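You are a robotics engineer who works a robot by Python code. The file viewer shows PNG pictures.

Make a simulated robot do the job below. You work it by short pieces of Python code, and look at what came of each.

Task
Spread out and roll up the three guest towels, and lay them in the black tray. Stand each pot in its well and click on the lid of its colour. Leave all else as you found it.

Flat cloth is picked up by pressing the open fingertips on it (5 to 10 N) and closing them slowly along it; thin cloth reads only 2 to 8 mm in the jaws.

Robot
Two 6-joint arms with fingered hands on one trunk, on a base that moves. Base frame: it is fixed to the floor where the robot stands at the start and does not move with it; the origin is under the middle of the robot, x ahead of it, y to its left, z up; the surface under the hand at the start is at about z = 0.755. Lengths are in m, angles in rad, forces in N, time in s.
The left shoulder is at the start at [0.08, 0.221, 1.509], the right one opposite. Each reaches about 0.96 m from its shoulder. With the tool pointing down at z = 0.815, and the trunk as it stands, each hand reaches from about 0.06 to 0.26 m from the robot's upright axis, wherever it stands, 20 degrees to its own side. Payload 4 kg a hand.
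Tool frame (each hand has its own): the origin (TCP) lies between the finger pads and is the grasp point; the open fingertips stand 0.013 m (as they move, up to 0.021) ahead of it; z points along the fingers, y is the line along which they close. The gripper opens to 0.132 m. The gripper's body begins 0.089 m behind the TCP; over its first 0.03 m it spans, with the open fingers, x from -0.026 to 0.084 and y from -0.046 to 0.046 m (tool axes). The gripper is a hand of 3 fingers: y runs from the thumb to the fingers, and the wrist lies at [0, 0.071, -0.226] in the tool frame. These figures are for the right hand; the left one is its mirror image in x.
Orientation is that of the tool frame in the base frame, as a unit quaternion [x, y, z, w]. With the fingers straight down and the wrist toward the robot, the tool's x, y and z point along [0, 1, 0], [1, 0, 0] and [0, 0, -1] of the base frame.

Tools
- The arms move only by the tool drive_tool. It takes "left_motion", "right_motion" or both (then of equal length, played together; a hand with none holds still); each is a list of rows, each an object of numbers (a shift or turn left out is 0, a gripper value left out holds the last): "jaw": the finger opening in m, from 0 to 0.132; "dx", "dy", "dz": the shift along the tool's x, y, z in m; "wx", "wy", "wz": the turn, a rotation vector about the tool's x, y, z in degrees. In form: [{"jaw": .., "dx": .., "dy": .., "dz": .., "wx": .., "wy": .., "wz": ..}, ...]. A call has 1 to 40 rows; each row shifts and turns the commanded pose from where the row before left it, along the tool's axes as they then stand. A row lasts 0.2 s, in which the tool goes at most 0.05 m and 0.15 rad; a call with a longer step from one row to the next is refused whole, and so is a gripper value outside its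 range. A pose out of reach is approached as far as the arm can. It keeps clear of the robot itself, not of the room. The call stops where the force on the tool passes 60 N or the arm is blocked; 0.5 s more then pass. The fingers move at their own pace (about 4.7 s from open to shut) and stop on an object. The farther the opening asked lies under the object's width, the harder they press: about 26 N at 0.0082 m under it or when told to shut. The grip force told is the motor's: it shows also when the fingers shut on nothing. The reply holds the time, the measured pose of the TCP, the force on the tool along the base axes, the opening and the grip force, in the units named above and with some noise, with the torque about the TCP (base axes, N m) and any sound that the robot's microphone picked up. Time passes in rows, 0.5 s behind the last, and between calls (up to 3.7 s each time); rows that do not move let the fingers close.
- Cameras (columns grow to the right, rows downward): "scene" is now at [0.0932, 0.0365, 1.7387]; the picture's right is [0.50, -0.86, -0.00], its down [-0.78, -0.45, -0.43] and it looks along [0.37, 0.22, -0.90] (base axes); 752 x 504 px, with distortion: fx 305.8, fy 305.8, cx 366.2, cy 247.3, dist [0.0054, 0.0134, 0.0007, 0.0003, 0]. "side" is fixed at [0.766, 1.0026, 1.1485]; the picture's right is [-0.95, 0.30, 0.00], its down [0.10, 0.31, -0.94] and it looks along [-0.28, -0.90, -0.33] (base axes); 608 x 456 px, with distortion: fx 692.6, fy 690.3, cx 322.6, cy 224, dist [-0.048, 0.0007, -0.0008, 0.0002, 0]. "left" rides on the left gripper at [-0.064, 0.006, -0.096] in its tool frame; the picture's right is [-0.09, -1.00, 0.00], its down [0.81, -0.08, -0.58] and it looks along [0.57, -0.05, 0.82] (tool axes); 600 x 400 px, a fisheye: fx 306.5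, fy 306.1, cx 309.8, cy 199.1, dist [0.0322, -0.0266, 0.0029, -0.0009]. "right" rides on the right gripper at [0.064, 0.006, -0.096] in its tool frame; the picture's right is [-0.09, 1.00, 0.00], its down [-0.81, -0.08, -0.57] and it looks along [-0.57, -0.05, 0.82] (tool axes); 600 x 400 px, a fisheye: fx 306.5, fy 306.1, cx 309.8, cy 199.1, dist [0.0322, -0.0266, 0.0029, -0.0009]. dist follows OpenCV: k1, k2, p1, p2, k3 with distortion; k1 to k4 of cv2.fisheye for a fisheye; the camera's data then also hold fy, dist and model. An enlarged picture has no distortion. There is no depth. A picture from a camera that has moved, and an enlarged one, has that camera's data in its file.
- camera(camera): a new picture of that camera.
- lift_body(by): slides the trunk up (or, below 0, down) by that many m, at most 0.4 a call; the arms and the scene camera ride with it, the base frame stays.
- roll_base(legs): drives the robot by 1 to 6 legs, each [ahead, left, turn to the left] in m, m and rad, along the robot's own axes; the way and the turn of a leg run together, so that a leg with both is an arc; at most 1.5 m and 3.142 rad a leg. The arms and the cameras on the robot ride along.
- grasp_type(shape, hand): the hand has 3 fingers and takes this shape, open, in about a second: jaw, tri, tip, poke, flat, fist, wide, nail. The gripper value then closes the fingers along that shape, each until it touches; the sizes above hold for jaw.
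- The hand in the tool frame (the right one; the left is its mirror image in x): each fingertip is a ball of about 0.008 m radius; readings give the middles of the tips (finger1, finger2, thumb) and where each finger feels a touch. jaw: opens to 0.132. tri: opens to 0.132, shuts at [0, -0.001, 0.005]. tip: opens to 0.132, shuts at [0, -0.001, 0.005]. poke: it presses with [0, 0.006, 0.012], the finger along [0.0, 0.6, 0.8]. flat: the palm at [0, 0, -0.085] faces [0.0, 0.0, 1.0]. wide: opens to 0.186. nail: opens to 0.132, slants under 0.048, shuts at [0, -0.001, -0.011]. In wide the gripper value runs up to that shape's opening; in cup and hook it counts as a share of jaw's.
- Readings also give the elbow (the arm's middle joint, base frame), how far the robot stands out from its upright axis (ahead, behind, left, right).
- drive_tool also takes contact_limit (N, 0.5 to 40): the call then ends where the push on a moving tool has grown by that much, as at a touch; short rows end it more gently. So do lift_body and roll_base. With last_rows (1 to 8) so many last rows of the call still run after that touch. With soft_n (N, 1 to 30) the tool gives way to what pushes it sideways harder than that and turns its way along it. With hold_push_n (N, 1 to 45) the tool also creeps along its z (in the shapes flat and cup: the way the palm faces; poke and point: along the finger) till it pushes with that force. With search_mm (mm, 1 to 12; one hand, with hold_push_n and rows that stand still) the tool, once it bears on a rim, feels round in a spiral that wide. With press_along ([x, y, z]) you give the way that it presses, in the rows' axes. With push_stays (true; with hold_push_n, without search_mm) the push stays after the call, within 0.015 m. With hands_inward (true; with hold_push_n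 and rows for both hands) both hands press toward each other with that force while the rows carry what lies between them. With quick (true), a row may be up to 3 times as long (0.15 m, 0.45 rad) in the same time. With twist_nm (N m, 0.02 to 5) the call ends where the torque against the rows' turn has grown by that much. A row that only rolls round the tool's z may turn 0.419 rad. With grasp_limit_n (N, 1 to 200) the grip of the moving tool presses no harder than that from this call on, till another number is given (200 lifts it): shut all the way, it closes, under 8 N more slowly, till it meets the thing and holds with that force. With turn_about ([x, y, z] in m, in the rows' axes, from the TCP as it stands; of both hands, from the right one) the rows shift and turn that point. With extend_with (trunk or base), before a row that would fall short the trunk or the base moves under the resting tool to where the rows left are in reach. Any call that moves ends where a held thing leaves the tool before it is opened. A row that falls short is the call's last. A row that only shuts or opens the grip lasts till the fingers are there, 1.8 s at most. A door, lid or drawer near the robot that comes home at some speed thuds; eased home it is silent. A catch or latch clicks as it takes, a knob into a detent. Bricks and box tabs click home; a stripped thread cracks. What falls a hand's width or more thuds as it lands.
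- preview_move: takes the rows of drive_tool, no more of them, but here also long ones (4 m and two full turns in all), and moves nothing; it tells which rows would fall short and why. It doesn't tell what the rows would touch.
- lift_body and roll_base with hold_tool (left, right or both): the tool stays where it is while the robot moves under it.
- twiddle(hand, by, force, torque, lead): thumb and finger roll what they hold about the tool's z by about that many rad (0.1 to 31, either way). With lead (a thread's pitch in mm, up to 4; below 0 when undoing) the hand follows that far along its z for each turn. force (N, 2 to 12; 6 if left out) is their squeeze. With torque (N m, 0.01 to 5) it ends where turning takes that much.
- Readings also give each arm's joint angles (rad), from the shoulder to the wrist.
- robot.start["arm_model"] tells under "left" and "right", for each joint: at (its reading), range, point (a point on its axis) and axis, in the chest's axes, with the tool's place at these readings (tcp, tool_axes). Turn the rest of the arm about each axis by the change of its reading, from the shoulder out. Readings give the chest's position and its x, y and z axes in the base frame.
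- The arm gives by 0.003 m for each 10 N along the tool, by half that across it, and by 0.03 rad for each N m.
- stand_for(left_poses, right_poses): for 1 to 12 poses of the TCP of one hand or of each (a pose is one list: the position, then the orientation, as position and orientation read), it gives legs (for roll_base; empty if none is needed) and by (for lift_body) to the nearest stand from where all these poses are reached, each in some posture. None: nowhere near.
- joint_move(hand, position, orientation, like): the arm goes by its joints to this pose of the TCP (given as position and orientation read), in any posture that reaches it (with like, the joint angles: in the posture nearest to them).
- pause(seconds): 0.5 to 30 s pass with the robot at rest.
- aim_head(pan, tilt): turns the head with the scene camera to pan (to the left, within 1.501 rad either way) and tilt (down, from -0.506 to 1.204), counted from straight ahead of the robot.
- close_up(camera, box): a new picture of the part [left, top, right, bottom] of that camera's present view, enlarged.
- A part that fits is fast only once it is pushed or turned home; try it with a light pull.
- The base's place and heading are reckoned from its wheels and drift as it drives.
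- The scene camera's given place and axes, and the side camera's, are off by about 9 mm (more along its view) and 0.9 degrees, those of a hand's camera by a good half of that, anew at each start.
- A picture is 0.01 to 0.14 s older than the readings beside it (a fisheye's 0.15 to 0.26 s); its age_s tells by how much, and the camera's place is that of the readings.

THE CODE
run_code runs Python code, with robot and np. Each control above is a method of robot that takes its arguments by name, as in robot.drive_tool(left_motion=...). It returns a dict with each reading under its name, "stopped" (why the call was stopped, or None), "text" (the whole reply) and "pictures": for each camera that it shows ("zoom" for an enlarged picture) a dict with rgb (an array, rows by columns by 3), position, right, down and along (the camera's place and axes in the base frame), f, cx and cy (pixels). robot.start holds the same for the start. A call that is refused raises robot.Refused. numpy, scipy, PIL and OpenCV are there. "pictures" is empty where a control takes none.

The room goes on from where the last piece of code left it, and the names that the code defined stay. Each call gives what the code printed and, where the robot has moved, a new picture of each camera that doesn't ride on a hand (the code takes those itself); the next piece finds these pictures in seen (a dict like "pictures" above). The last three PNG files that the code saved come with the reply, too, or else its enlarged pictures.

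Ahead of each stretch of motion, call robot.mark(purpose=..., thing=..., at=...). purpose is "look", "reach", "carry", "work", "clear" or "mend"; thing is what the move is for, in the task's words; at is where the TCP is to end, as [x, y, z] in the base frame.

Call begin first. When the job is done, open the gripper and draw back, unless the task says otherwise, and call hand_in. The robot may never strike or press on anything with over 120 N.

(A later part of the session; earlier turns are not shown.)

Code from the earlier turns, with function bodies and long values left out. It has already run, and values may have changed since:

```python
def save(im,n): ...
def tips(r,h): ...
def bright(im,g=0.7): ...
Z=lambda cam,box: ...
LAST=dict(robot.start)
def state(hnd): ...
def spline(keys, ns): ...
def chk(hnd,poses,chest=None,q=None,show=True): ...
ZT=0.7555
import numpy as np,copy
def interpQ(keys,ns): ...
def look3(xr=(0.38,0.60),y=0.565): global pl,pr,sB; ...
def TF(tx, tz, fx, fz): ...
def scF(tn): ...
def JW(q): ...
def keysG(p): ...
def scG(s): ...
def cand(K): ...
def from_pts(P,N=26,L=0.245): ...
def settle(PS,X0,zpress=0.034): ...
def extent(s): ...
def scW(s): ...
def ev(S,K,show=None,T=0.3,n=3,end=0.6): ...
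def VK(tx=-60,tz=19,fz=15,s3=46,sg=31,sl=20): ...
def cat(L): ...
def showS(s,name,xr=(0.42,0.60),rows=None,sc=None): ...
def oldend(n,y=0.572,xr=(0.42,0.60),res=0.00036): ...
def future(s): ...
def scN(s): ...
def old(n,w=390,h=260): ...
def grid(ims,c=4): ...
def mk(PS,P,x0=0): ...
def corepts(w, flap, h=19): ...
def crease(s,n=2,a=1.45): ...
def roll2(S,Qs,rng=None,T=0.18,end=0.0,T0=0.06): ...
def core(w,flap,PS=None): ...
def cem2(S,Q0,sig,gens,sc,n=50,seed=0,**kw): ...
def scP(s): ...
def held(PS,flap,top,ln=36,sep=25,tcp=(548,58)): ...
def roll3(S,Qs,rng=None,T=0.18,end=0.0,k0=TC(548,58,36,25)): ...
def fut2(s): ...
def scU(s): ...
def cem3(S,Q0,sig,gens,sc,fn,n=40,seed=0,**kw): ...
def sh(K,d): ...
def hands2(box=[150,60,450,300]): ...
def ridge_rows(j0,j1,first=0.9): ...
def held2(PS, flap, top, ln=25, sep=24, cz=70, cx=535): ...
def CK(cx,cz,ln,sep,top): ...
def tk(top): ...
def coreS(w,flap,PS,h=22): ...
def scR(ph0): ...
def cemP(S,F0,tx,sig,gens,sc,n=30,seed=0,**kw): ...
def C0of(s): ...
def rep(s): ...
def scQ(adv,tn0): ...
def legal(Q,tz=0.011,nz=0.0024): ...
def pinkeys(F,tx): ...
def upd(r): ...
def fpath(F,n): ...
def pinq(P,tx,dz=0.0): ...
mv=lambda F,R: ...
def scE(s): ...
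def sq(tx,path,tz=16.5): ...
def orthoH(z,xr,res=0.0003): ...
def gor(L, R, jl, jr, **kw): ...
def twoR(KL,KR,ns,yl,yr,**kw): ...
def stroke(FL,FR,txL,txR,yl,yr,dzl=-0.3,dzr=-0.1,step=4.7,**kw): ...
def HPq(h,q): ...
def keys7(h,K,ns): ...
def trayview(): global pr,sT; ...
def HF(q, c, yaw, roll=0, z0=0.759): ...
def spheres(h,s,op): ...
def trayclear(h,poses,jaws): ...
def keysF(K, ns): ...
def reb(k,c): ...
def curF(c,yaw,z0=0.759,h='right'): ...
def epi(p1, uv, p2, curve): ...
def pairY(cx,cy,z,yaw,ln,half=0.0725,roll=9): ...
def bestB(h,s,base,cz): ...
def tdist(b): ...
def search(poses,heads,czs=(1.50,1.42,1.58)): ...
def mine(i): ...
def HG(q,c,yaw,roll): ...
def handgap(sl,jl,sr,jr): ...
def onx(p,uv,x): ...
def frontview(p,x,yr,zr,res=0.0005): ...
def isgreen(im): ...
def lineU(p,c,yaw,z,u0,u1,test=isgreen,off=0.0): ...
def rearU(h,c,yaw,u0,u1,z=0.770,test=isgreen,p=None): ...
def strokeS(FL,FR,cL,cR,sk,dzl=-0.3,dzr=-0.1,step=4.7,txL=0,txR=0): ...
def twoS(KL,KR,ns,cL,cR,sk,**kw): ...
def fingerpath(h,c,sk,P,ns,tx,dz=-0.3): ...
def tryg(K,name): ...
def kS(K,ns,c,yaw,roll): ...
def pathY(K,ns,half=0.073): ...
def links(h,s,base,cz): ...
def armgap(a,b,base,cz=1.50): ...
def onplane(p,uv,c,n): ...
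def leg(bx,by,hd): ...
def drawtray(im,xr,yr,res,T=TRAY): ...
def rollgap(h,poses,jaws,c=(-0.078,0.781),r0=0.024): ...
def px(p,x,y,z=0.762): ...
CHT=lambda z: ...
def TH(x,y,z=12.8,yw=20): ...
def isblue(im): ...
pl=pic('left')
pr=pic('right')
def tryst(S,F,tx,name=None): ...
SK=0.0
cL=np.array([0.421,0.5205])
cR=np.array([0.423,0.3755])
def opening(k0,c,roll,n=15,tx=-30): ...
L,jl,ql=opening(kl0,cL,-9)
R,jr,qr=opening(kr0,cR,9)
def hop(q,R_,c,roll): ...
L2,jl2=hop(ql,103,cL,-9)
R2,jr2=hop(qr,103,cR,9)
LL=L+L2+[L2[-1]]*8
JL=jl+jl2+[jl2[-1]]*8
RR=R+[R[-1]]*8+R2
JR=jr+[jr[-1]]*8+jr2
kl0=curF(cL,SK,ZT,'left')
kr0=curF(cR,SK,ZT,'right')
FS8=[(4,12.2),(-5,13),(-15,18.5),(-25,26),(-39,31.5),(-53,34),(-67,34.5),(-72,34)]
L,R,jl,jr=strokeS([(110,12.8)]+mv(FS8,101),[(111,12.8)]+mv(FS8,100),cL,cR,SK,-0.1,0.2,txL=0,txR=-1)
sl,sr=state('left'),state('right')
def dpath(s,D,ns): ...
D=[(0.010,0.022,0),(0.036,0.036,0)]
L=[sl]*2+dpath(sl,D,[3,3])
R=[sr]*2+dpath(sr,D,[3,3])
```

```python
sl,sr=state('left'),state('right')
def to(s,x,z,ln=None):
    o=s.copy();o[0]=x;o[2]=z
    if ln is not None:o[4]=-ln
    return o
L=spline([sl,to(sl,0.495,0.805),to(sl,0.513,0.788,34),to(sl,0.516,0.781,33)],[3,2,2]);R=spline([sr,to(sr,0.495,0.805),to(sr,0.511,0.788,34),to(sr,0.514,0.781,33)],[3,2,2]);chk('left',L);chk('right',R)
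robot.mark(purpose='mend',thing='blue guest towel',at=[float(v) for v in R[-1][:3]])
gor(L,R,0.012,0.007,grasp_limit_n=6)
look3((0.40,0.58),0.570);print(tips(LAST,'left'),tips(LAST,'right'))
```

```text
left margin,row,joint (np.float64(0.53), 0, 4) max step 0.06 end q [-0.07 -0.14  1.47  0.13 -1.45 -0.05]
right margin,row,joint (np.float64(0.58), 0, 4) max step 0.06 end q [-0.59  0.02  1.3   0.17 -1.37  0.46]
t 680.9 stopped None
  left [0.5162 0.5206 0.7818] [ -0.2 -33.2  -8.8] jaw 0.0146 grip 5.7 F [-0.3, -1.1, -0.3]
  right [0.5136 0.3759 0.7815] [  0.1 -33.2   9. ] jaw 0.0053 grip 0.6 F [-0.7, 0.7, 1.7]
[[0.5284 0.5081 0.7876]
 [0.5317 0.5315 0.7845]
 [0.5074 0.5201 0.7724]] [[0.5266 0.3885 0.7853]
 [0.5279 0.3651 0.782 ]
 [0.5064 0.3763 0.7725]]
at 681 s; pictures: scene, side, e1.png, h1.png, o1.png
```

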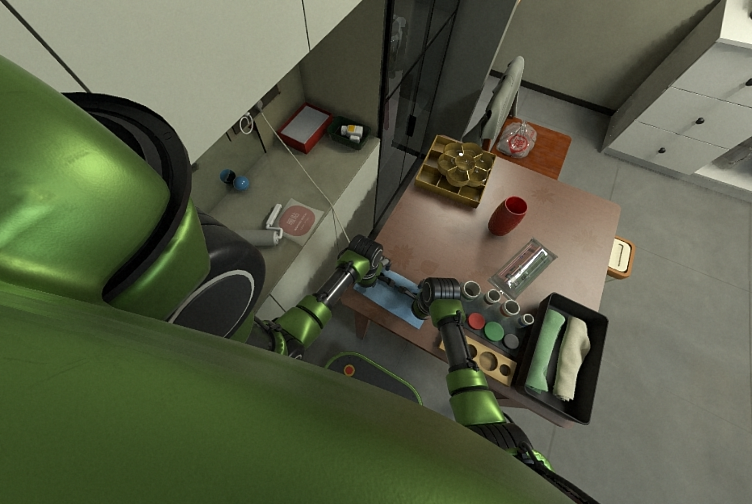

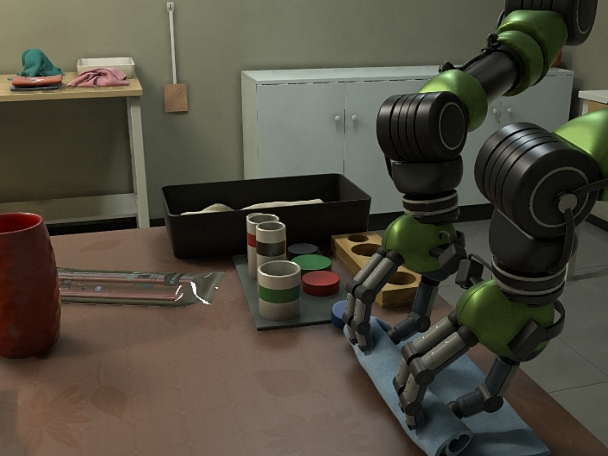

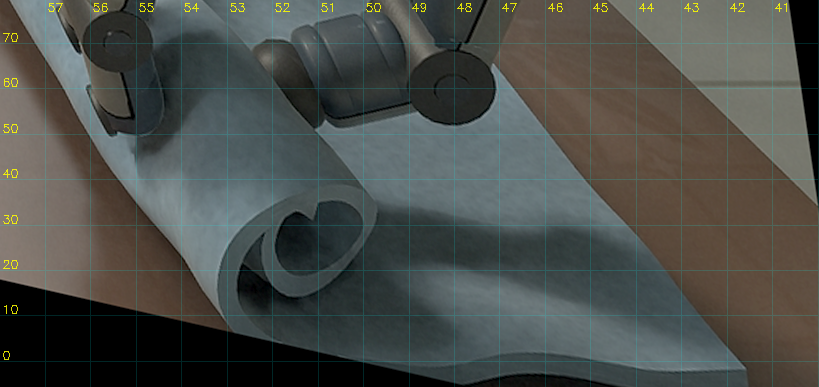

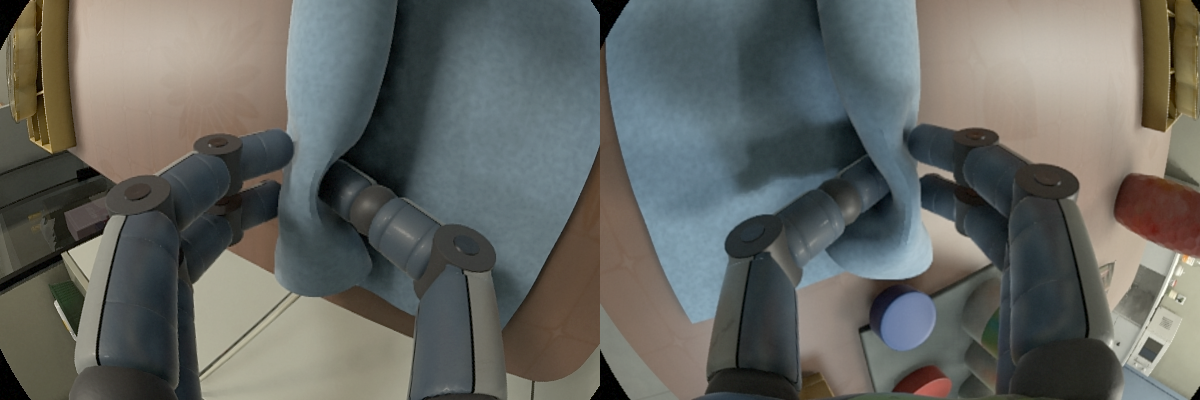

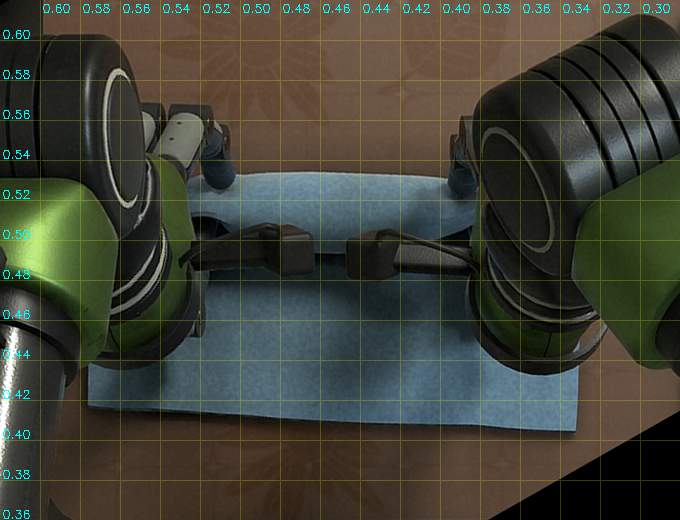

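```python
SK=0.0;cL=np.array([0.438,0.5215]);cR=np.array([0.433,0.3765])
kl0=curF(cL,SK,ZT,'left');kr0=curF(cR,SK,ZT,'right');print(np.round(kl0,1),np.round(kr0,1))
def openroll(k0,c,roll,F,f1,n1=13,tz=16.5,drag=-7,dz=-0.1,step=4.7,n2=None):
    P=[];J=[];f,fz=k0[0],k0[1];t0=f-k0[3]*np.cos(np.radians(k0[2]));z0_=fz-k0[3]*np.sin(np.radians(k0[2]))
    for i in range(1,n1+1):
        s=i/n1;w=min(1,s*2);q=TF(t0*(1-s),min(tz,z0_+1.5*i) if i<n1 else 13,f+(f1[0]-f)*w,fz+(f1[1]-fz)*w);P.append(HG(q,c,SK,roll));J.append(JW(q))
    pts=fpath([f1]+F,n2)
    for i,p in enumerate(pts):
        q=pinq([p],drag*min(1,(i+1)/(0.6*len(pts))),dz)[0];P.append(HG(q,c,SK,roll));J.append(JW(q))
    return P,J
FT=[(-15,27.5),(-30,30),(-45,32.5),(-60,33.5),(-68,33)]
L,jl=openroll(kl0,cL,-9,mv(FT,95),(94,27),n2=14);R,jr=openroll(kr0,cR,9,mv(FT,98),(97,26.5),n2=14,dz=0.2)
chk('left',L);chk('right',R);print(np.round(jl,3),np.round(jr,3))
robot.mark(purpose='work',thing='blue guest towel',at=[float(v) for v in R[-1][:3]])
gor(L[:13],R[:13],jl[:13],jr[:13]);STK=(L[13:],R[13:],jl[13:],jr[13:])
look3((0.40,0.58),0.574);print(tips(LAST,'left'),tips(LAST,'right'))
print(rearU('left',cL,SK,65,130,p=pl,test=isblue,z=0.773),rearU('right',cR,SK,65,130,p=pr,test=isblue,z=0.773))
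```

```text
[93.7 31.1 33.2 31.1] [92.2 28.2 33.2 21.8]
left margin,row,joint (np.float64(0.1), 11, 4) max step 0.15 end q [-0.08 -0.3   1.62  0.14 -1.5  -0.03]
right margin,row,joint (np.float64(0.25), 11, 4) max step 0.14 end q [-0.68 -0.1   1.45  0.24 -1.46  0.55]
[0.018 0.022 0.027 0.032 0.037 0.042 0.047 0.052 0.057 0.063 0.068 0.073
 0.079 0.075 0.071 0.067 0.063 0.06  0.056 0.052 0.049 0.045 0.04  0.036
 0.031 0.027 0.023] [0.011 0.017 0.023 0.029 0.035 0.041 0.047 0.053 0.058 0.064 0.07  0.075
 0.081 0.078 0.074 0.07  0.066 0.062 0.059 0.055 0.051 0.047 0.043 0.038
 0.034 0.03  0.025]
t 684.1 stopped None
  left [0.4836 0.5213 0.78  ] [-0.  -8.2 -8.9] jaw 0.079 grip 0.1 F [1.1, -0.3, 0.4]
  right [0.4803 0.3768 0.7801] [ 0.1 -7.7  8.9] jaw 0.0818 grip 0.1 F [0.4, -0.1, 0.6]
[[0.5307 0.5083 0.7837]
 [0.5314 0.5329 0.7802]
 [0.437  0.5207 0.7689]] [[0.5289 0.3893 0.783 ]
 [0.5296 0.3664 0.7799]
 [0.4311 0.3768 0.7691]]
[102.   94.5  96.5] [100.5  93.5  94.5]
at 684 s; pictures: scene, side, e1.png, h1.png, o1.png
```

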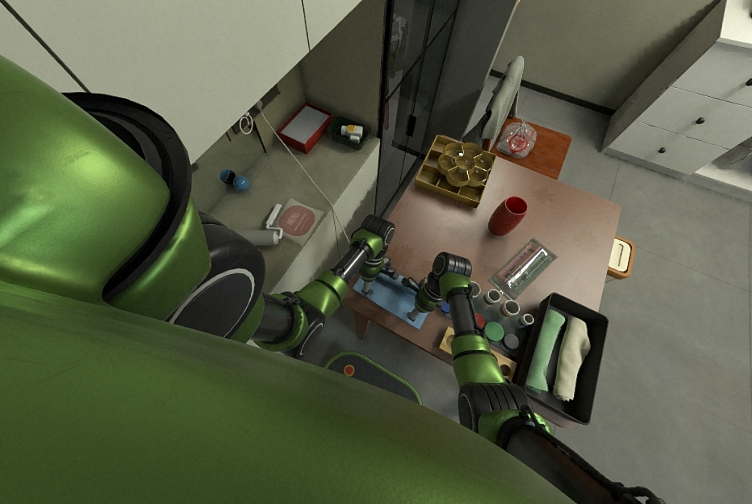

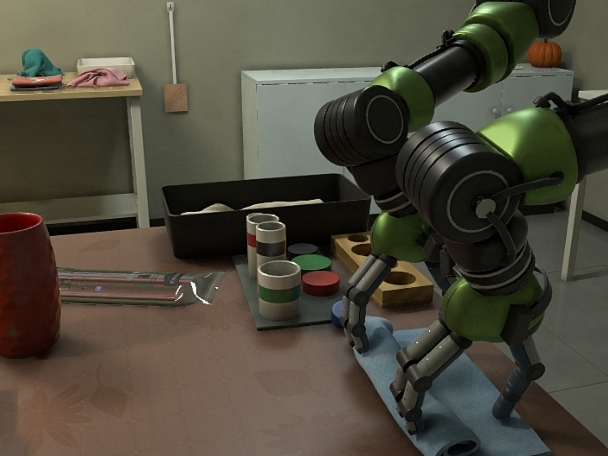

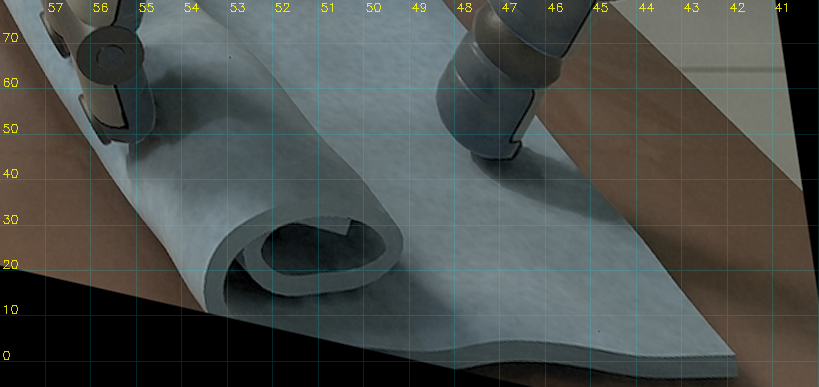

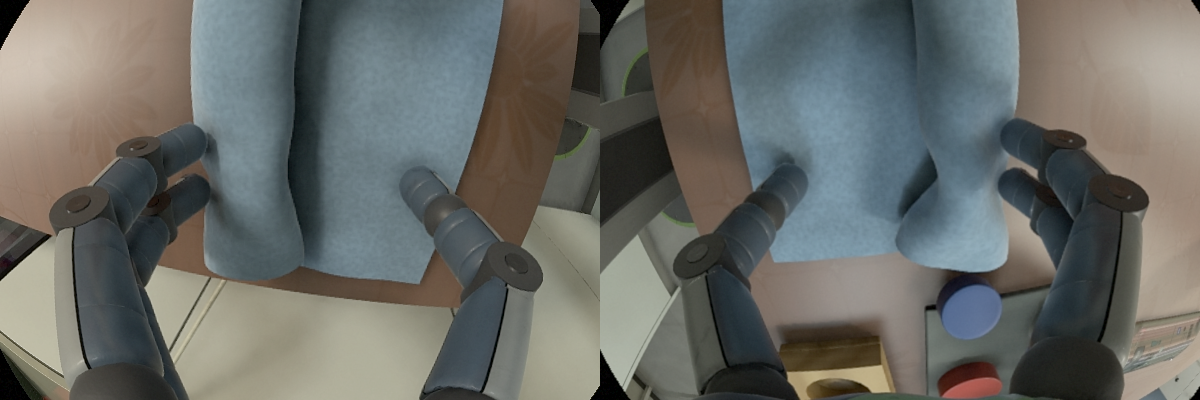

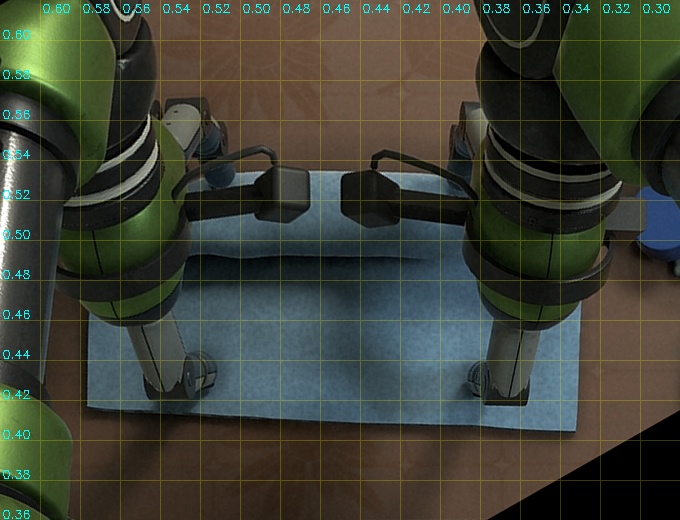

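```python
gor(*STK)
look3((0.40,0.58),0.574);print(tips(LAST,'left'),tips(LAST,'right'))
print(rearU('left',cL,SK,30,130,p=pl,test=isblue,z=0.773),rearU('right',cR,SK,30,130,p=pr,test=isblue,z=0.773))
```

```text
t 687.1 stopped stopped in row 12 (right hand): the held thing left the tool; the commanded pose is now the measured one
  left [0.4526 0.5209 0.783 ] [ -0.  -24.3  -9.2] jaw 0.0319 grip 0.1 F [0.9, -0.7, 0.1]
  right [0.4485 0.3766 0.7829] [ -0.4 -22.6   9.3] jaw 0.035 grip 0.1 F [0.1, -0.2, 0.4]
t 688.3 stopped stopped in row 2 (right hand): the held thing left the tool; the commanded pose is now the measured one
  left [0.4456 0.5216 0.7833] [ -0.1 -29.7  -9. ] jaw 0.0226 grip 0.0 F [0.3, -1.3, -0.4]
  right [0.4425 0.3767 0.7831] [ -0.2 -27.2   9.1] jaw 0.026 grip 0.0 F [0.1, 0.5, 0.1]
[[0.4628 0.5092 0.7895]
 [0.4654 0.5327 0.7864]
 [0.4315 0.5208 0.7718]] [[0.4618 0.3887 0.7895]
 [0.4631 0.3649 0.7865]
 [0.426  0.3767 0.7713]]
[66.  68.5 70.5] [69. 70. 71.]
at 688 s; pictures: scene, side, e1.png, h1.png, o1.png
```

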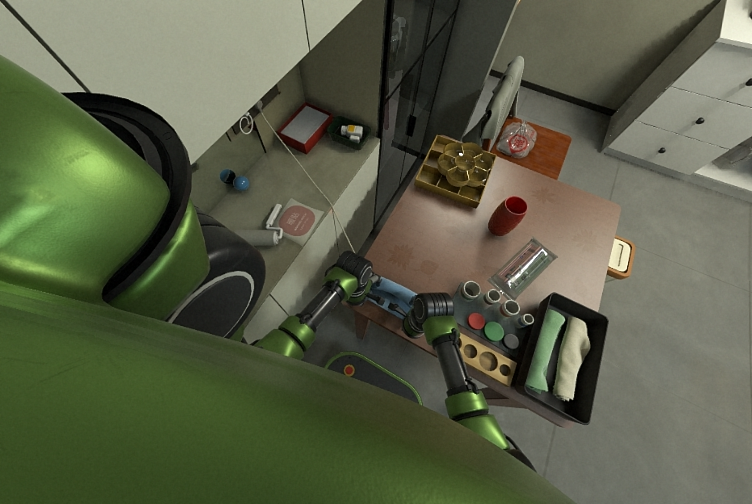

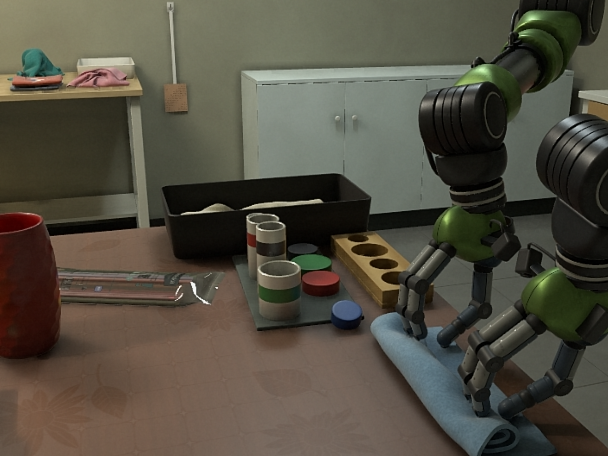

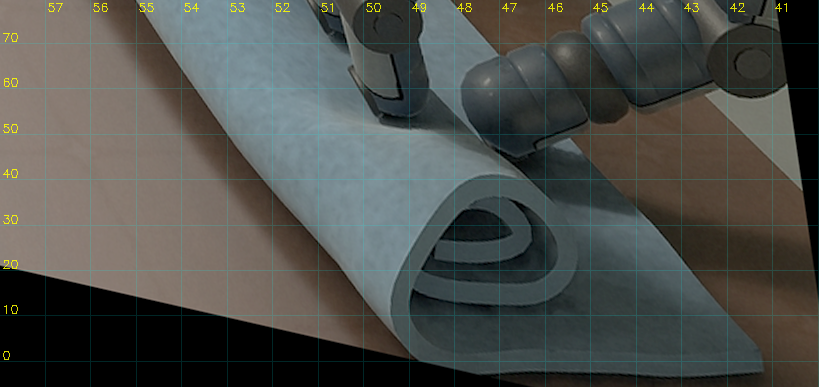

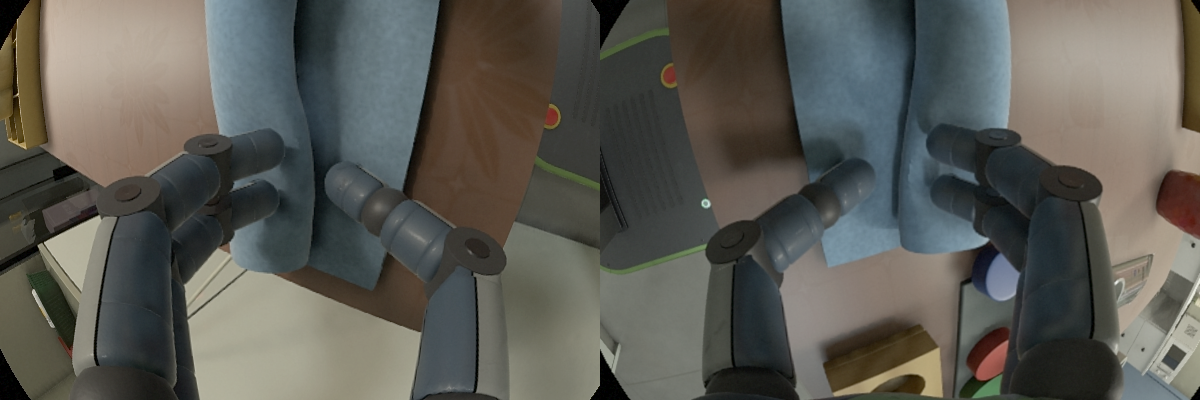

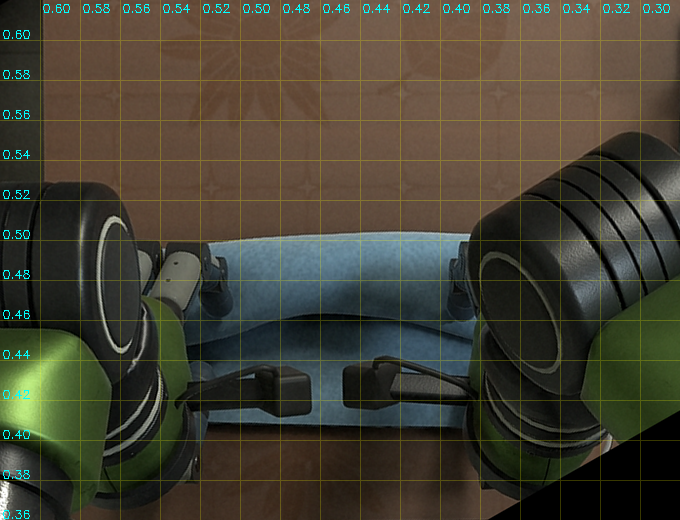

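```python
SK=0.0;cL=np.array([0.418,0.5215]);cR=np.array([0.412,0.3765])
kl0=curF(cL,SK,ZT,'left');kr0=curF(cR,SK,ZT,'right');print(np.round(kl0,1),np.round(kr0,1))
# the fingers hold the top while the thumbs open out, past the tail's end
L,jl,ql=opening(kl0,cL,-9,10,-42);R,jr,qr=opening(kr0,cR,9,10,-42)
def hop2(q,R_,c,roll,zf=15):
    return kS([q,TF(-38,31,q[0]+6,52),TF(-5,28,R_+11,51),TF(0,17,R_+21,28),TF(0,11.5,R_+20,zf+0.5),TF(0,11.5,R_+13,zf)],[2,3,2,1,2],c,SK,roll)
L2,jl2=hop2(ql,85,cL,-9);R2,jr2=hop2(qr,91,cR,9)
LL=L+L2+[L2[-1]]*9;JL=jl+jl2+[jl2[-1]]*9;RR=R+[R[-1]]*9+R2;JR=jr+[jr[-1]]*9+jr2
chk('left',LL);chk('right',RR);print(min(handgap(a,j,b,k)[0] for a,j,b,k in zip(LL,JL,RR,JR)),np.round(JL,3),np.round(JR,3))
robot.mark(purpose='work',thing='blue guest towel',at=[float(v) for v in RR[-1][:3]])
gor(LL,RR,JL,JR)
look3((0.40,0.58),0.574);print(tips(LAST,'left'),tips(LAST,'right'),JL[-1],JR[-1])
print(rearU('left',cL,SK,55,130,p=pl,test=isblue,z=0.773),rearU('right',cR,SK,55,130,p=pr,test=isblue,z=0.773))
```

```text
[46.8 33.6 29.7 39.1] [51.5 33.3 27.2 42.5]
left margin,row,joint (np.float64(0.06), 17, 4) max step 0.15 end q [-0.05  0.07  1.21  0.17 -1.95  0.  ]
right margin,row,joint (np.float64(0.22), 28, 4) max step 0.12 end q [-0.5   0.22  1.02  0.42 -1.78  0.41]
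0.0096 [0.026 0.03  0.036 0.041 0.046 0.052 0.057 0.063 0.068 0.073 0.075 0.077
 0.08  0.084 0.087 0.089 0.09  0.089 0.086 0.082 0.082 0.082 0.082 0.082
 0.082 0.082 0.082 0.082 0.082] [0.03  0.034 0.04  0.045 0.05  0.056 0.061 0.067 0.072 0.078 0.078 0.078
 0.078 0.078 0.078 0.078 0.078 0.078 0.078 0.079 0.081 0.085 0.089 0.093
 0.095 0.096 0.095 0.092 0.088]
t 694.8 stopped None
  left [0.4677 0.5215 0.7734] [-0.1 -2.  -9.1] jaw 0.0834 grip 0.1 F [1.2, 0.0, 1.2]
  right [0.4642 0.3768 0.7734] [-0.2 -2.   8.8] jaw 0.0778 grip 2.1 F [0.2, 0.0, 1.2]
[[0.5156 0.5091 0.7722]
 [0.5168 0.533  0.7681]
 [0.4176 0.5211 0.7668]] [[0.5102 0.3894 0.7718]
 [0.5124 0.3658 0.7684]
 [0.4173 0.3778 0.7681]] 0.0815624800828533 0.0875588775645788
[94.5 95.5 96.5] [103.5  89.   92. ]
at 695 s; pictures: scene, side, e1.png, h1.png, o1.png
```

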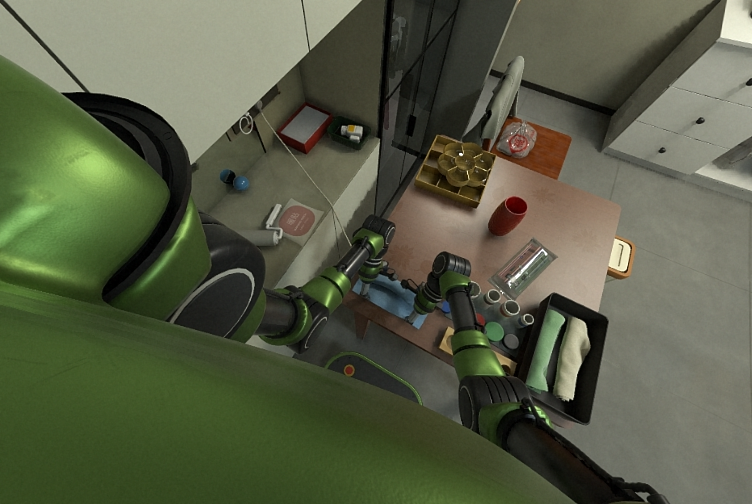

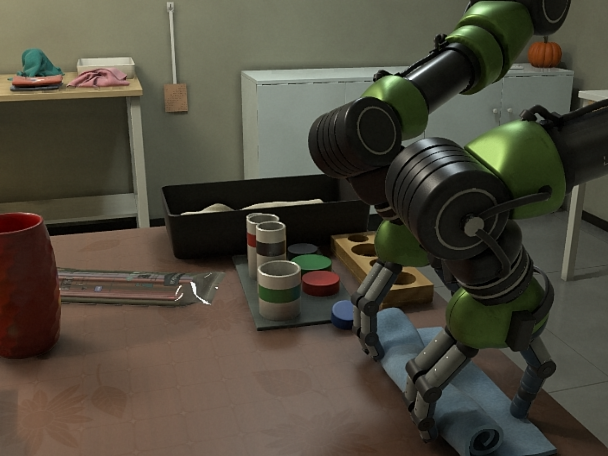

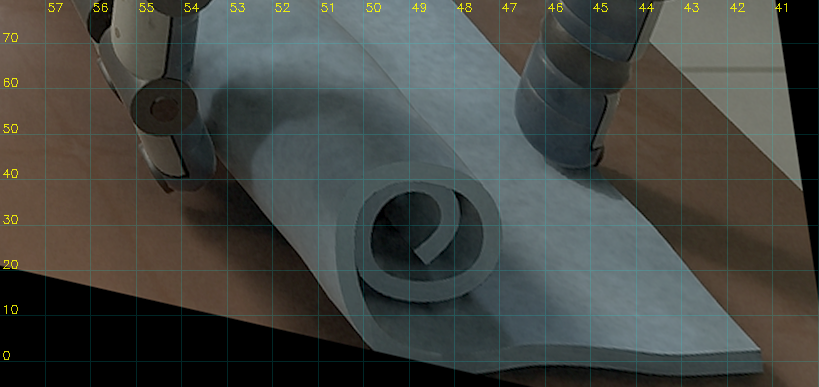

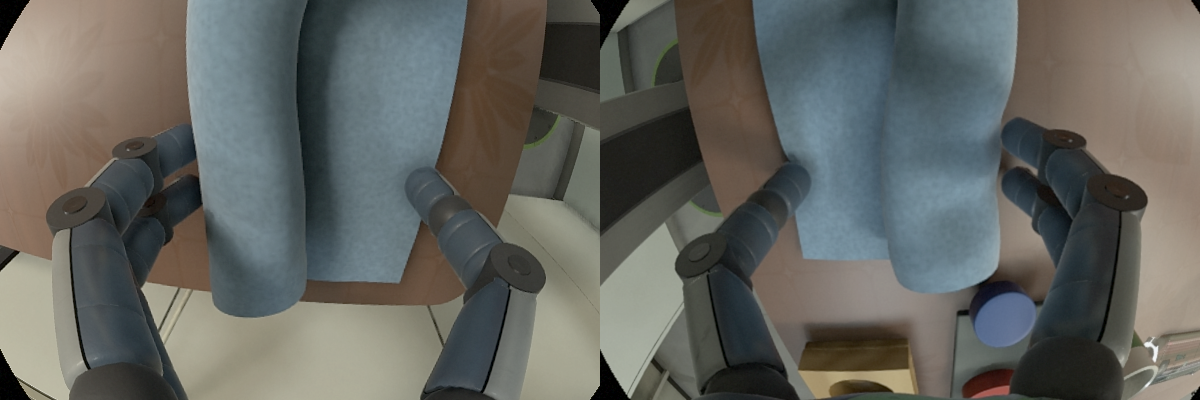

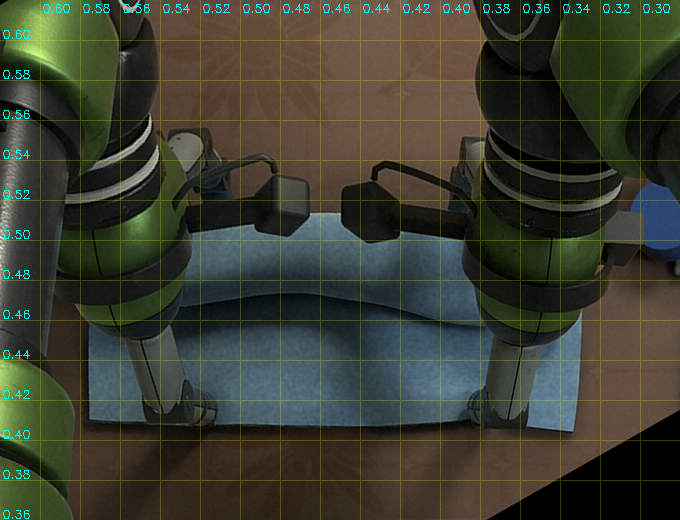

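```python
def stroke3(F,T,c,roll,n,dz):
    pts=np.array(interpQ(F,n));tx=np.array(interpQ(T,n));P=[];J=[]
    for p,t in zip(pts,tx):
        q=pinq([p],t[0],dz+t[1])[0];P.append(HG(q,c,SK,roll));J.append(JW(q))
    return P,J
ns=[2,2,2,3,3,3,2]
FL=mv([(8,14.5),(3,20.5),(-5,26.5),(-16,31.5),(-30,35),(-47,37),(-65,37),(-78,36.5)],90);TLk=[(0,0),(0,0),(-1,0),(-2,0),(-4,0),(-6,1),(-15,2.5),(-22,2.5)]
FR=mv([(8,14.6),(2,19),(-6,24),(-17,29.5),(-30,34),(-47,36.5),(-64,37),(-76,36.5)],91);TRk=[(3,0),(2,0),(1,0),(0,0),(-2,0),(-7,1.5),(-15,2.5),(-21,2.5)]
L,jl=stroke3(FL,TLk,cL,-9,ns,-0.1);R,jr=stroke3(FR,TRk,cR,9,ns,0.3);chk('left',L);chk('right',R);print(np.round(jl,3),np.round(jr,3))
robot.mark(purpose='work',thing='blue guest towel',at=[float(v) for v in R[-1][:3]])
gor(L,R,jl,jr)
look3((0.38,0.56),0.576);print(tips(LAST,'left'),tips(LAST,'right'))
print(rearU('left',cL,SK,20,100,p=pl,test=isblue,z=0.775),rearU('right',cR,SK,20,100,p=pr,test=isblue,z=0.775))
```

```text
left margin,row,joint (np.float64(0.08), 0, 4) max step 0.05 end q [-0.1  -0.4   1.7   0.14 -1.45 -0.02]
right margin,row,joint (np.float64(0.23), 0, 4) max step 0.05 end q [-0.77 -0.18  1.54  0.23 -1.41  0.64]
[0.08  0.077 0.074 0.071 0.066 0.062 0.058 0.055 0.051 0.047 0.042 0.037
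 0.034 0.031 0.029 0.026 0.023] [0.077 0.075 0.072 0.068 0.064 0.059 0.056 0.053 0.05  0.046 0.042 0.039
 0.036 0.033 0.03  0.028 0.025]
t 698.9 stopped None
  left [0.4092 0.5209 0.7855] [ -0.2 -31.3  -8.9] jaw 0.026 grip 6.1 F [0.6, -0.6, 0.0]
  right [0.4066 0.3756 0.7862] [  0.2 -29.3   9.2] jaw 0.0248 grip 0.2 F [0.3, 0.3, 0.7]
[[0.4287 0.508  0.7944]
 [0.4311 0.5319 0.7904]
 [0.3932 0.5201 0.7726]] [[0.4265 0.3885 0.7934]
 [0.4279 0.3651 0.7894]
 [0.3922 0.376  0.7736]]
[44.5 46.  47. ] [46.  46.5 46.5]
at 699 s; pictures: scene, side, e1.png, h1.png, o1.png
```

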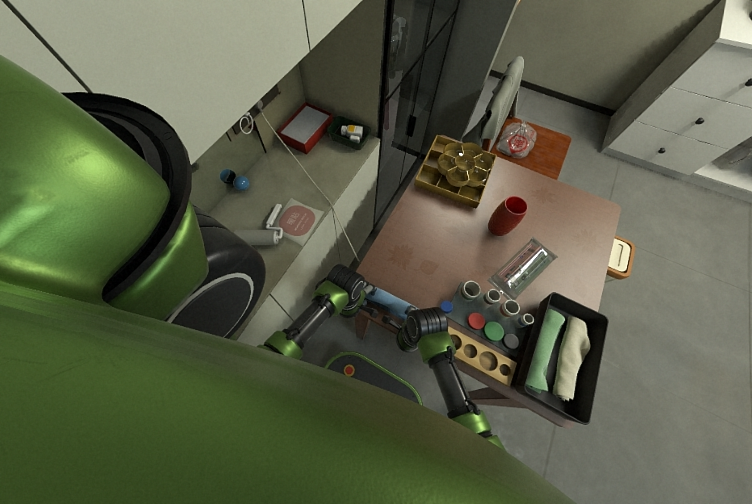

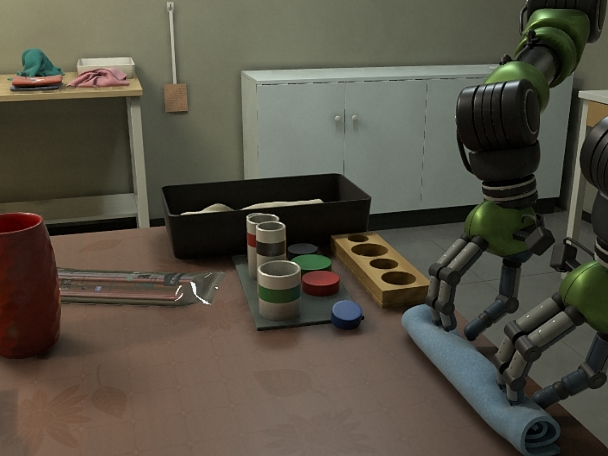

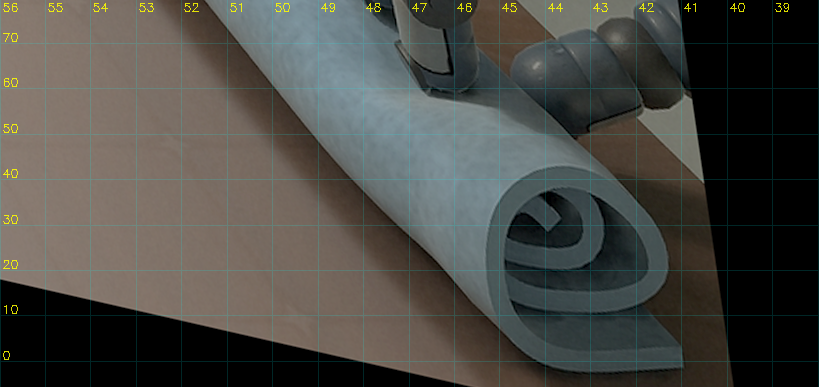

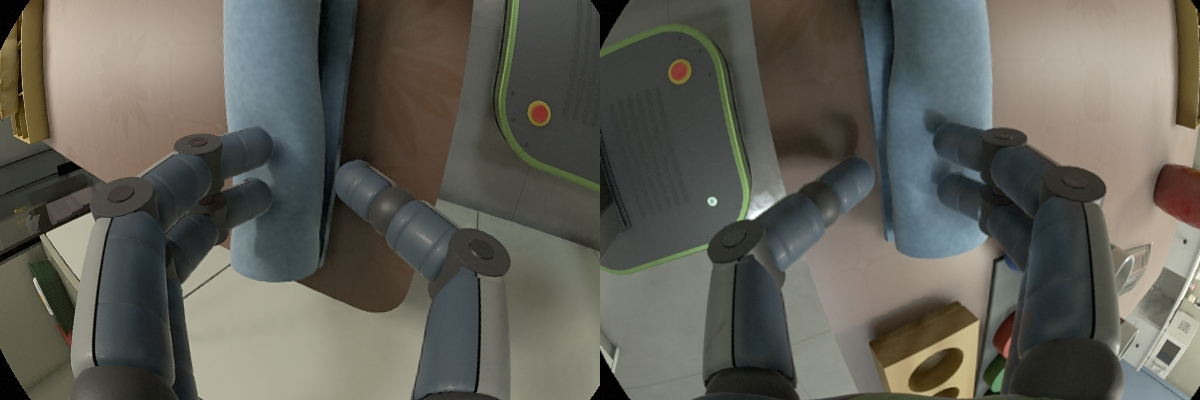

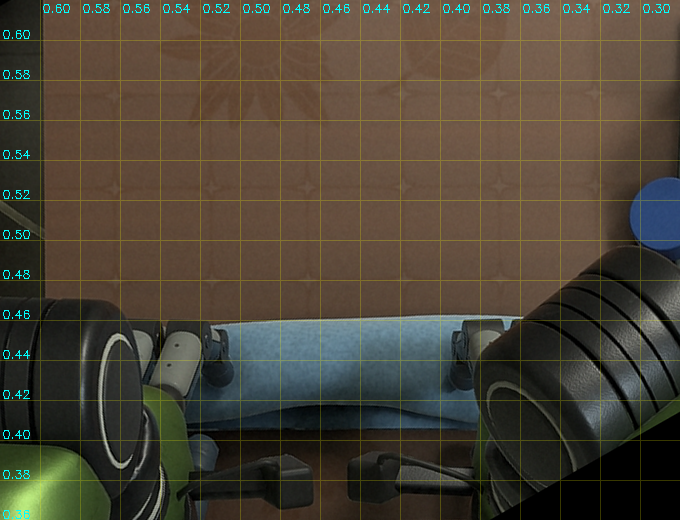

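```python
out=[]
for ln in(5,15):
  PS_=[pairY(0.543,-0.055,0.90,88,ln+5),pairY(0.543,-0.055,0.85,90,ln),pairY(0.543,-0.043,0.795,90,ln),pairY(0.543,-0.043,0.87,90,ln)]
  for cz in(1.50,1.54,1.58):
    for hd in(10,20,30,40):
      for bx in(0.02,0.07,0.11):
        for by in np.arange(-0.28,0.0,0.04):
          if tdist((bx,by))<0.29:continue
          g=np.array([armgap(a,c,(bx,by,hd),cz) for a,c in PS_]).min(0)
          if g[0]>0.08 and g[1]>0.105:out.append((ln,cz,hd,bx,round(by,2),g[0],g[1]))
for ln in(5,15):
  for o in sorted([o for o in out if o[0]==ln],key=lambda o:-o[4]-o[6]*3)[:14]:print(np.round(o,3).tolist())
```

```text
[5.0, 1.54, 30.0, 0.07, -0.12, 0.1, 0.122]
[5.0, 1.54, 30.0, 0.07, -0.08, 0.11, 0.108]
[5.0, 1.58, 40.0, 0.07, -0.12, 0.19, 0.121]
[15.0, 1.5, 20.0, 0.07, -0.12, 0.1, 0.11]
[15.0, 1.5, 20.0, 0.07, -0.16, 0.11, 0.123]
[15.0, 1.54, 30.0, 0.07, -0.16, 0.18, 0.122]
[15.0, 1.54, 30.0, 0.07, -0.12, 0.18, 0.108]
[15.0, 1.58, 40.0, 0.07, -0.16, 0.28, 0.12]
[15.0, 1.54, 40.0, 0.11, -0.28, 0.14, 0.158]
[15.0, 1.5, 30.0, 0.07, -0.24, 0.1, 0.142]
[15.0, 1.54, 40.0, 0.07, -0.2, 0.16, 0.128]
[15.0, 1.54, 40.0, 0.07, -0.16, 0.16, 0.114]
[15.0, 1.54, 40.0, 0.07, -0.24, 0.17, 0.14]
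[15.0, 1.5, 30.0, 0.02, -0.16, 0.13, 0.111]
[15.0, 1.54, 40.0, 0.02, -0.16, 0.21, 0.107]
[15.0, 1.5, 40.0, 0.02, -0.2, 0.1, 0.116]
[15.0, 1.5, 40.0, 0.02, -0.24, 0.11, 0.129]
at 699 s; pictures: none, as the robot has not moved
```

```python
SK=0.0;cL=np.array([0.400,0.5235]);cR=np.array([0.400,0.3785])
cL[1]=0.5215;cR[1]=0.3765
kl0=curF(cL,SK,ZT,'left');kr0=curF(cR,SK,ZT,'right');print(np.round(kl0,1),np.round(kr0,1))
def lastA(k0,c,roll,f):
    return kS([k0,TF(-29,17,f,35.5),TF(-58,20,f,35.5)],[4,6],c,SK,roll)
def lastB(c,roll,f,R_):
    return kS([TF(-58,20,f,35.5),TF(-54,32,f+6,56),TF(-30,29,R_+11,55),TF(-28,20,R_+22,30),TF(-28,16,R_+20,16),TF(-28,16,R_+13,16.5)],[2,3,2,1,2],c,SK,roll)
L,jl=lastA(kl0,cL,-9,12);R,jr=lastA(kr0,cR,9,10);L2,jl2=lastB(cL,-9,12,50);R2,jr2=lastB(cR,9,10,50)
LL=L+L2+[L2[-1]]*9;JL=jl+jl2+[jl2[-1]]*9;RR=R+[R[-1]]*9+R2;JR=jr+[jr[-1]]*9+jr2
chk('left',LL);chk('right',RR);print(min(handgap(a,j,b,k)[0] for a,j,b,k in zip(LL,JL,RR,JR)),np.round(JL,3))
robot.mark(purpose='work',thing='blue guest towel',at=[float(v) for v in RR[-1][:3]])
gor(LL,RR,JL,JR)
look3((0.36,0.54),0.578);print(tips(LAST,'left'),tips(LAST,'right'),JL[-1],JR[-1])
print(rearU('left',cL,SK,25,100,p=pl,test=isblue,z=0.775),rearU('right',cR,SK,25,100,p=pr,test=isblue,z=0.775))
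```

```text
[29.7 37.2 31.3 42.5] [26.8 36.9 29.3 41.3]
left margin,row,joint (np.float64(0.01), 17, 4) max step 0.12 end q [-0.06 -0.05  1.35  0.18 -1.99  0.02]
right margin,row,joint (np.float64(0.18), 26, 4) max step 0.13 end q [-0.54  0.11  1.17  0.46 -1.82  0.48]
0.0095 [0.026 0.027 0.028 0.028 0.03  0.033 0.038 0.043 0.049 0.055 0.057 0.059
 0.065 0.072 0.078 0.082 0.084 0.082 0.078 0.075 0.075 0.075 0.075 0.075
 0.075 0.075 0.075 0.075 0.075]
t 705.3 stopped None
  left [0.4185 0.522  0.7757] [ 0.3 -0.1 -8.8] jaw 0.0747 grip 0.0 F [0.5, -0.1, -0.1]
  right [0.4192 0.3774 0.7774] [-0.1 -0.2  9. ] jaw 0.075 grip 0.1 F [2.6, 0.6, 5.3]
[[0.4634 0.5096 0.7724]
 [0.4636 0.5337 0.7693]
 [0.3727 0.5206 0.7712]] [[0.4656 0.3895 0.7748]
 [0.4675 0.3662 0.7716]
 [0.3722 0.3782 0.7737]] 0.07450137361600648 0.07450137361600648
[25.5 26.  27. ] [70.  64.5 65. ]
at 705 s; pictures: scene, side, e1.png, h1.png, o1.png
```

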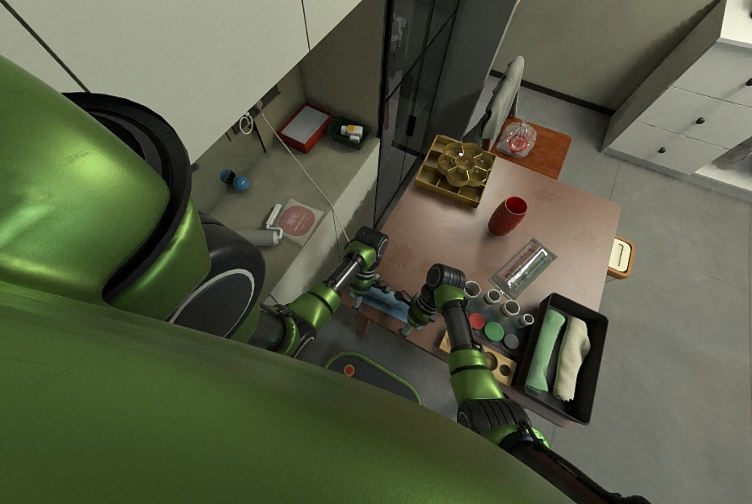

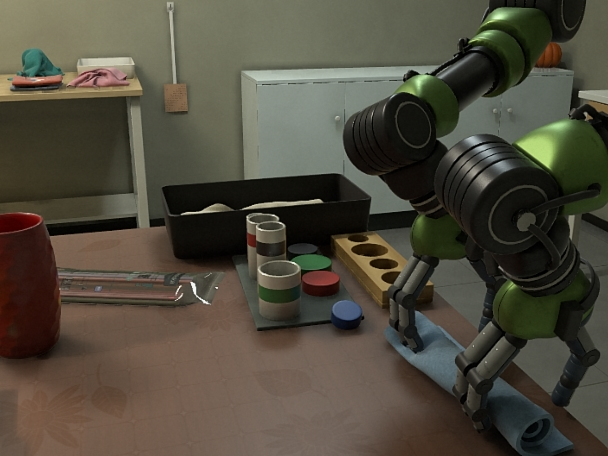

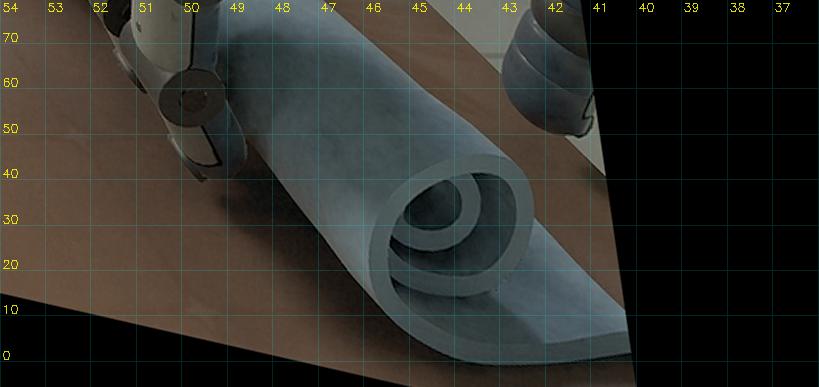

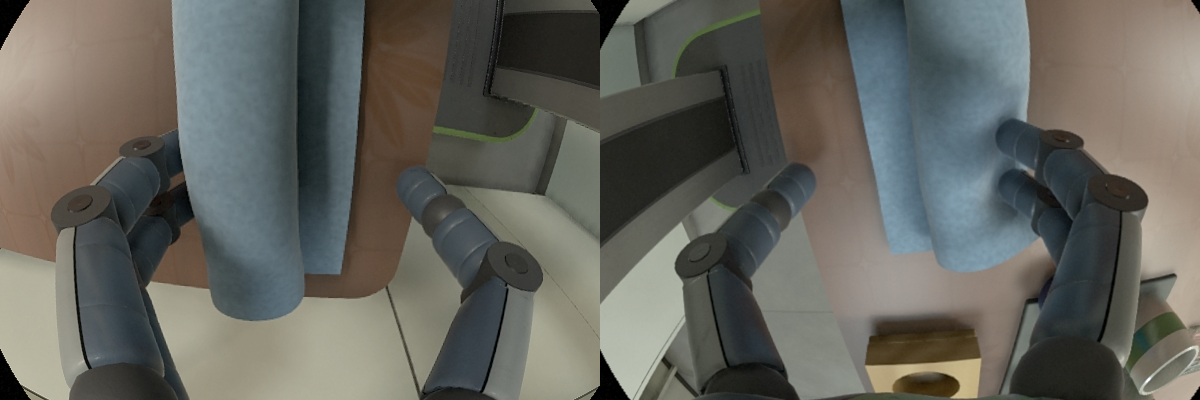

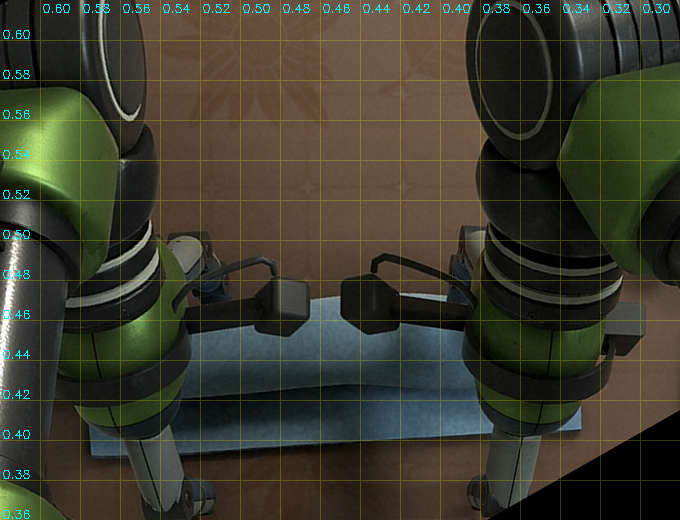

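```python
kl0=curF(cL,SK,ZT,'left');kr0=curF(cR,SK,ZT,'right');print(np.round(kl0,1),np.round(kr0,1))
L,jl=kS([kl0,TF(-4,16,63,16),TF(2,12,63,15.5)],[6,1],cL,SK,-9);L+=[L[-1]]*5;jl+=[jl[-1]]*5
R,jr=kS([kr0,TF(5,17,66,20),TF(11,12.3,68,23),TF(11,12.5,77,30),TF(11,12.2,86,23),TF(11,12,84,15)],[6,1,2,2,1],cR,SK,9)
chk('left',L);chk('right',R);print(np.round(jl,3),np.round(jr,3))
robot.mark(purpose='work',thing='blue guest towel',at=[float(v) for v in R[-1][:3]])
gor(L,R,jl,jr,grasp_limit_n=5)
look3((0.36,0.54),0.578);print(tips(LAST,'left'),tips(LAST,'right'))
print(rearU('right',cR,SK,45,110,p=pr,test=isblue,z=0.775))
```

```text
[64.1 15.7  0.1 91.2] [65.  17.6  0.2 91.5]
left margin,row,joint (np.float64(0.01), 0, 4) max step 0.05 end q [-0.06 -0.04  1.35  0.17 -1.94  0.01]
right margin,row,joint (np.float64(0.18), 0, 4) max step 0.12 end q [-0.52  0.17  1.09  0.43 -1.79  0.44]
[0.072 0.068 0.065 0.06  0.055 0.05  0.045 0.045 0.045 0.045 0.045 0.045] [0.069 0.063 0.057 0.053 0.048 0.045 0.041 0.046 0.052 0.057 0.059 0.057]
t 708.4 stopped None
  left [0.4319 0.5217 0.7743] [-0.2 -3.5 -9.2] jaw 0.0397 grip 0.8 F [0.4, -0.6, -0.2]
  right [0.4452 0.376  0.7719] [-0.  -2.2  9. ] jaw 0.0533 grip 3.5 F [0.1, -0.1, 1.5]
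[[0.4589 0.5086 0.7731]
 [0.4594 0.5329 0.7694]
 [0.4051 0.5216 0.7695]] [[0.4778 0.3886 0.7698]
 [0.4799 0.365  0.7668]
 [0.4092 0.3765 0.7664]]
[64.  64.5 65. ]
at 709 s; pictures: scene, side, e1.png, h1.png, o1.png
```

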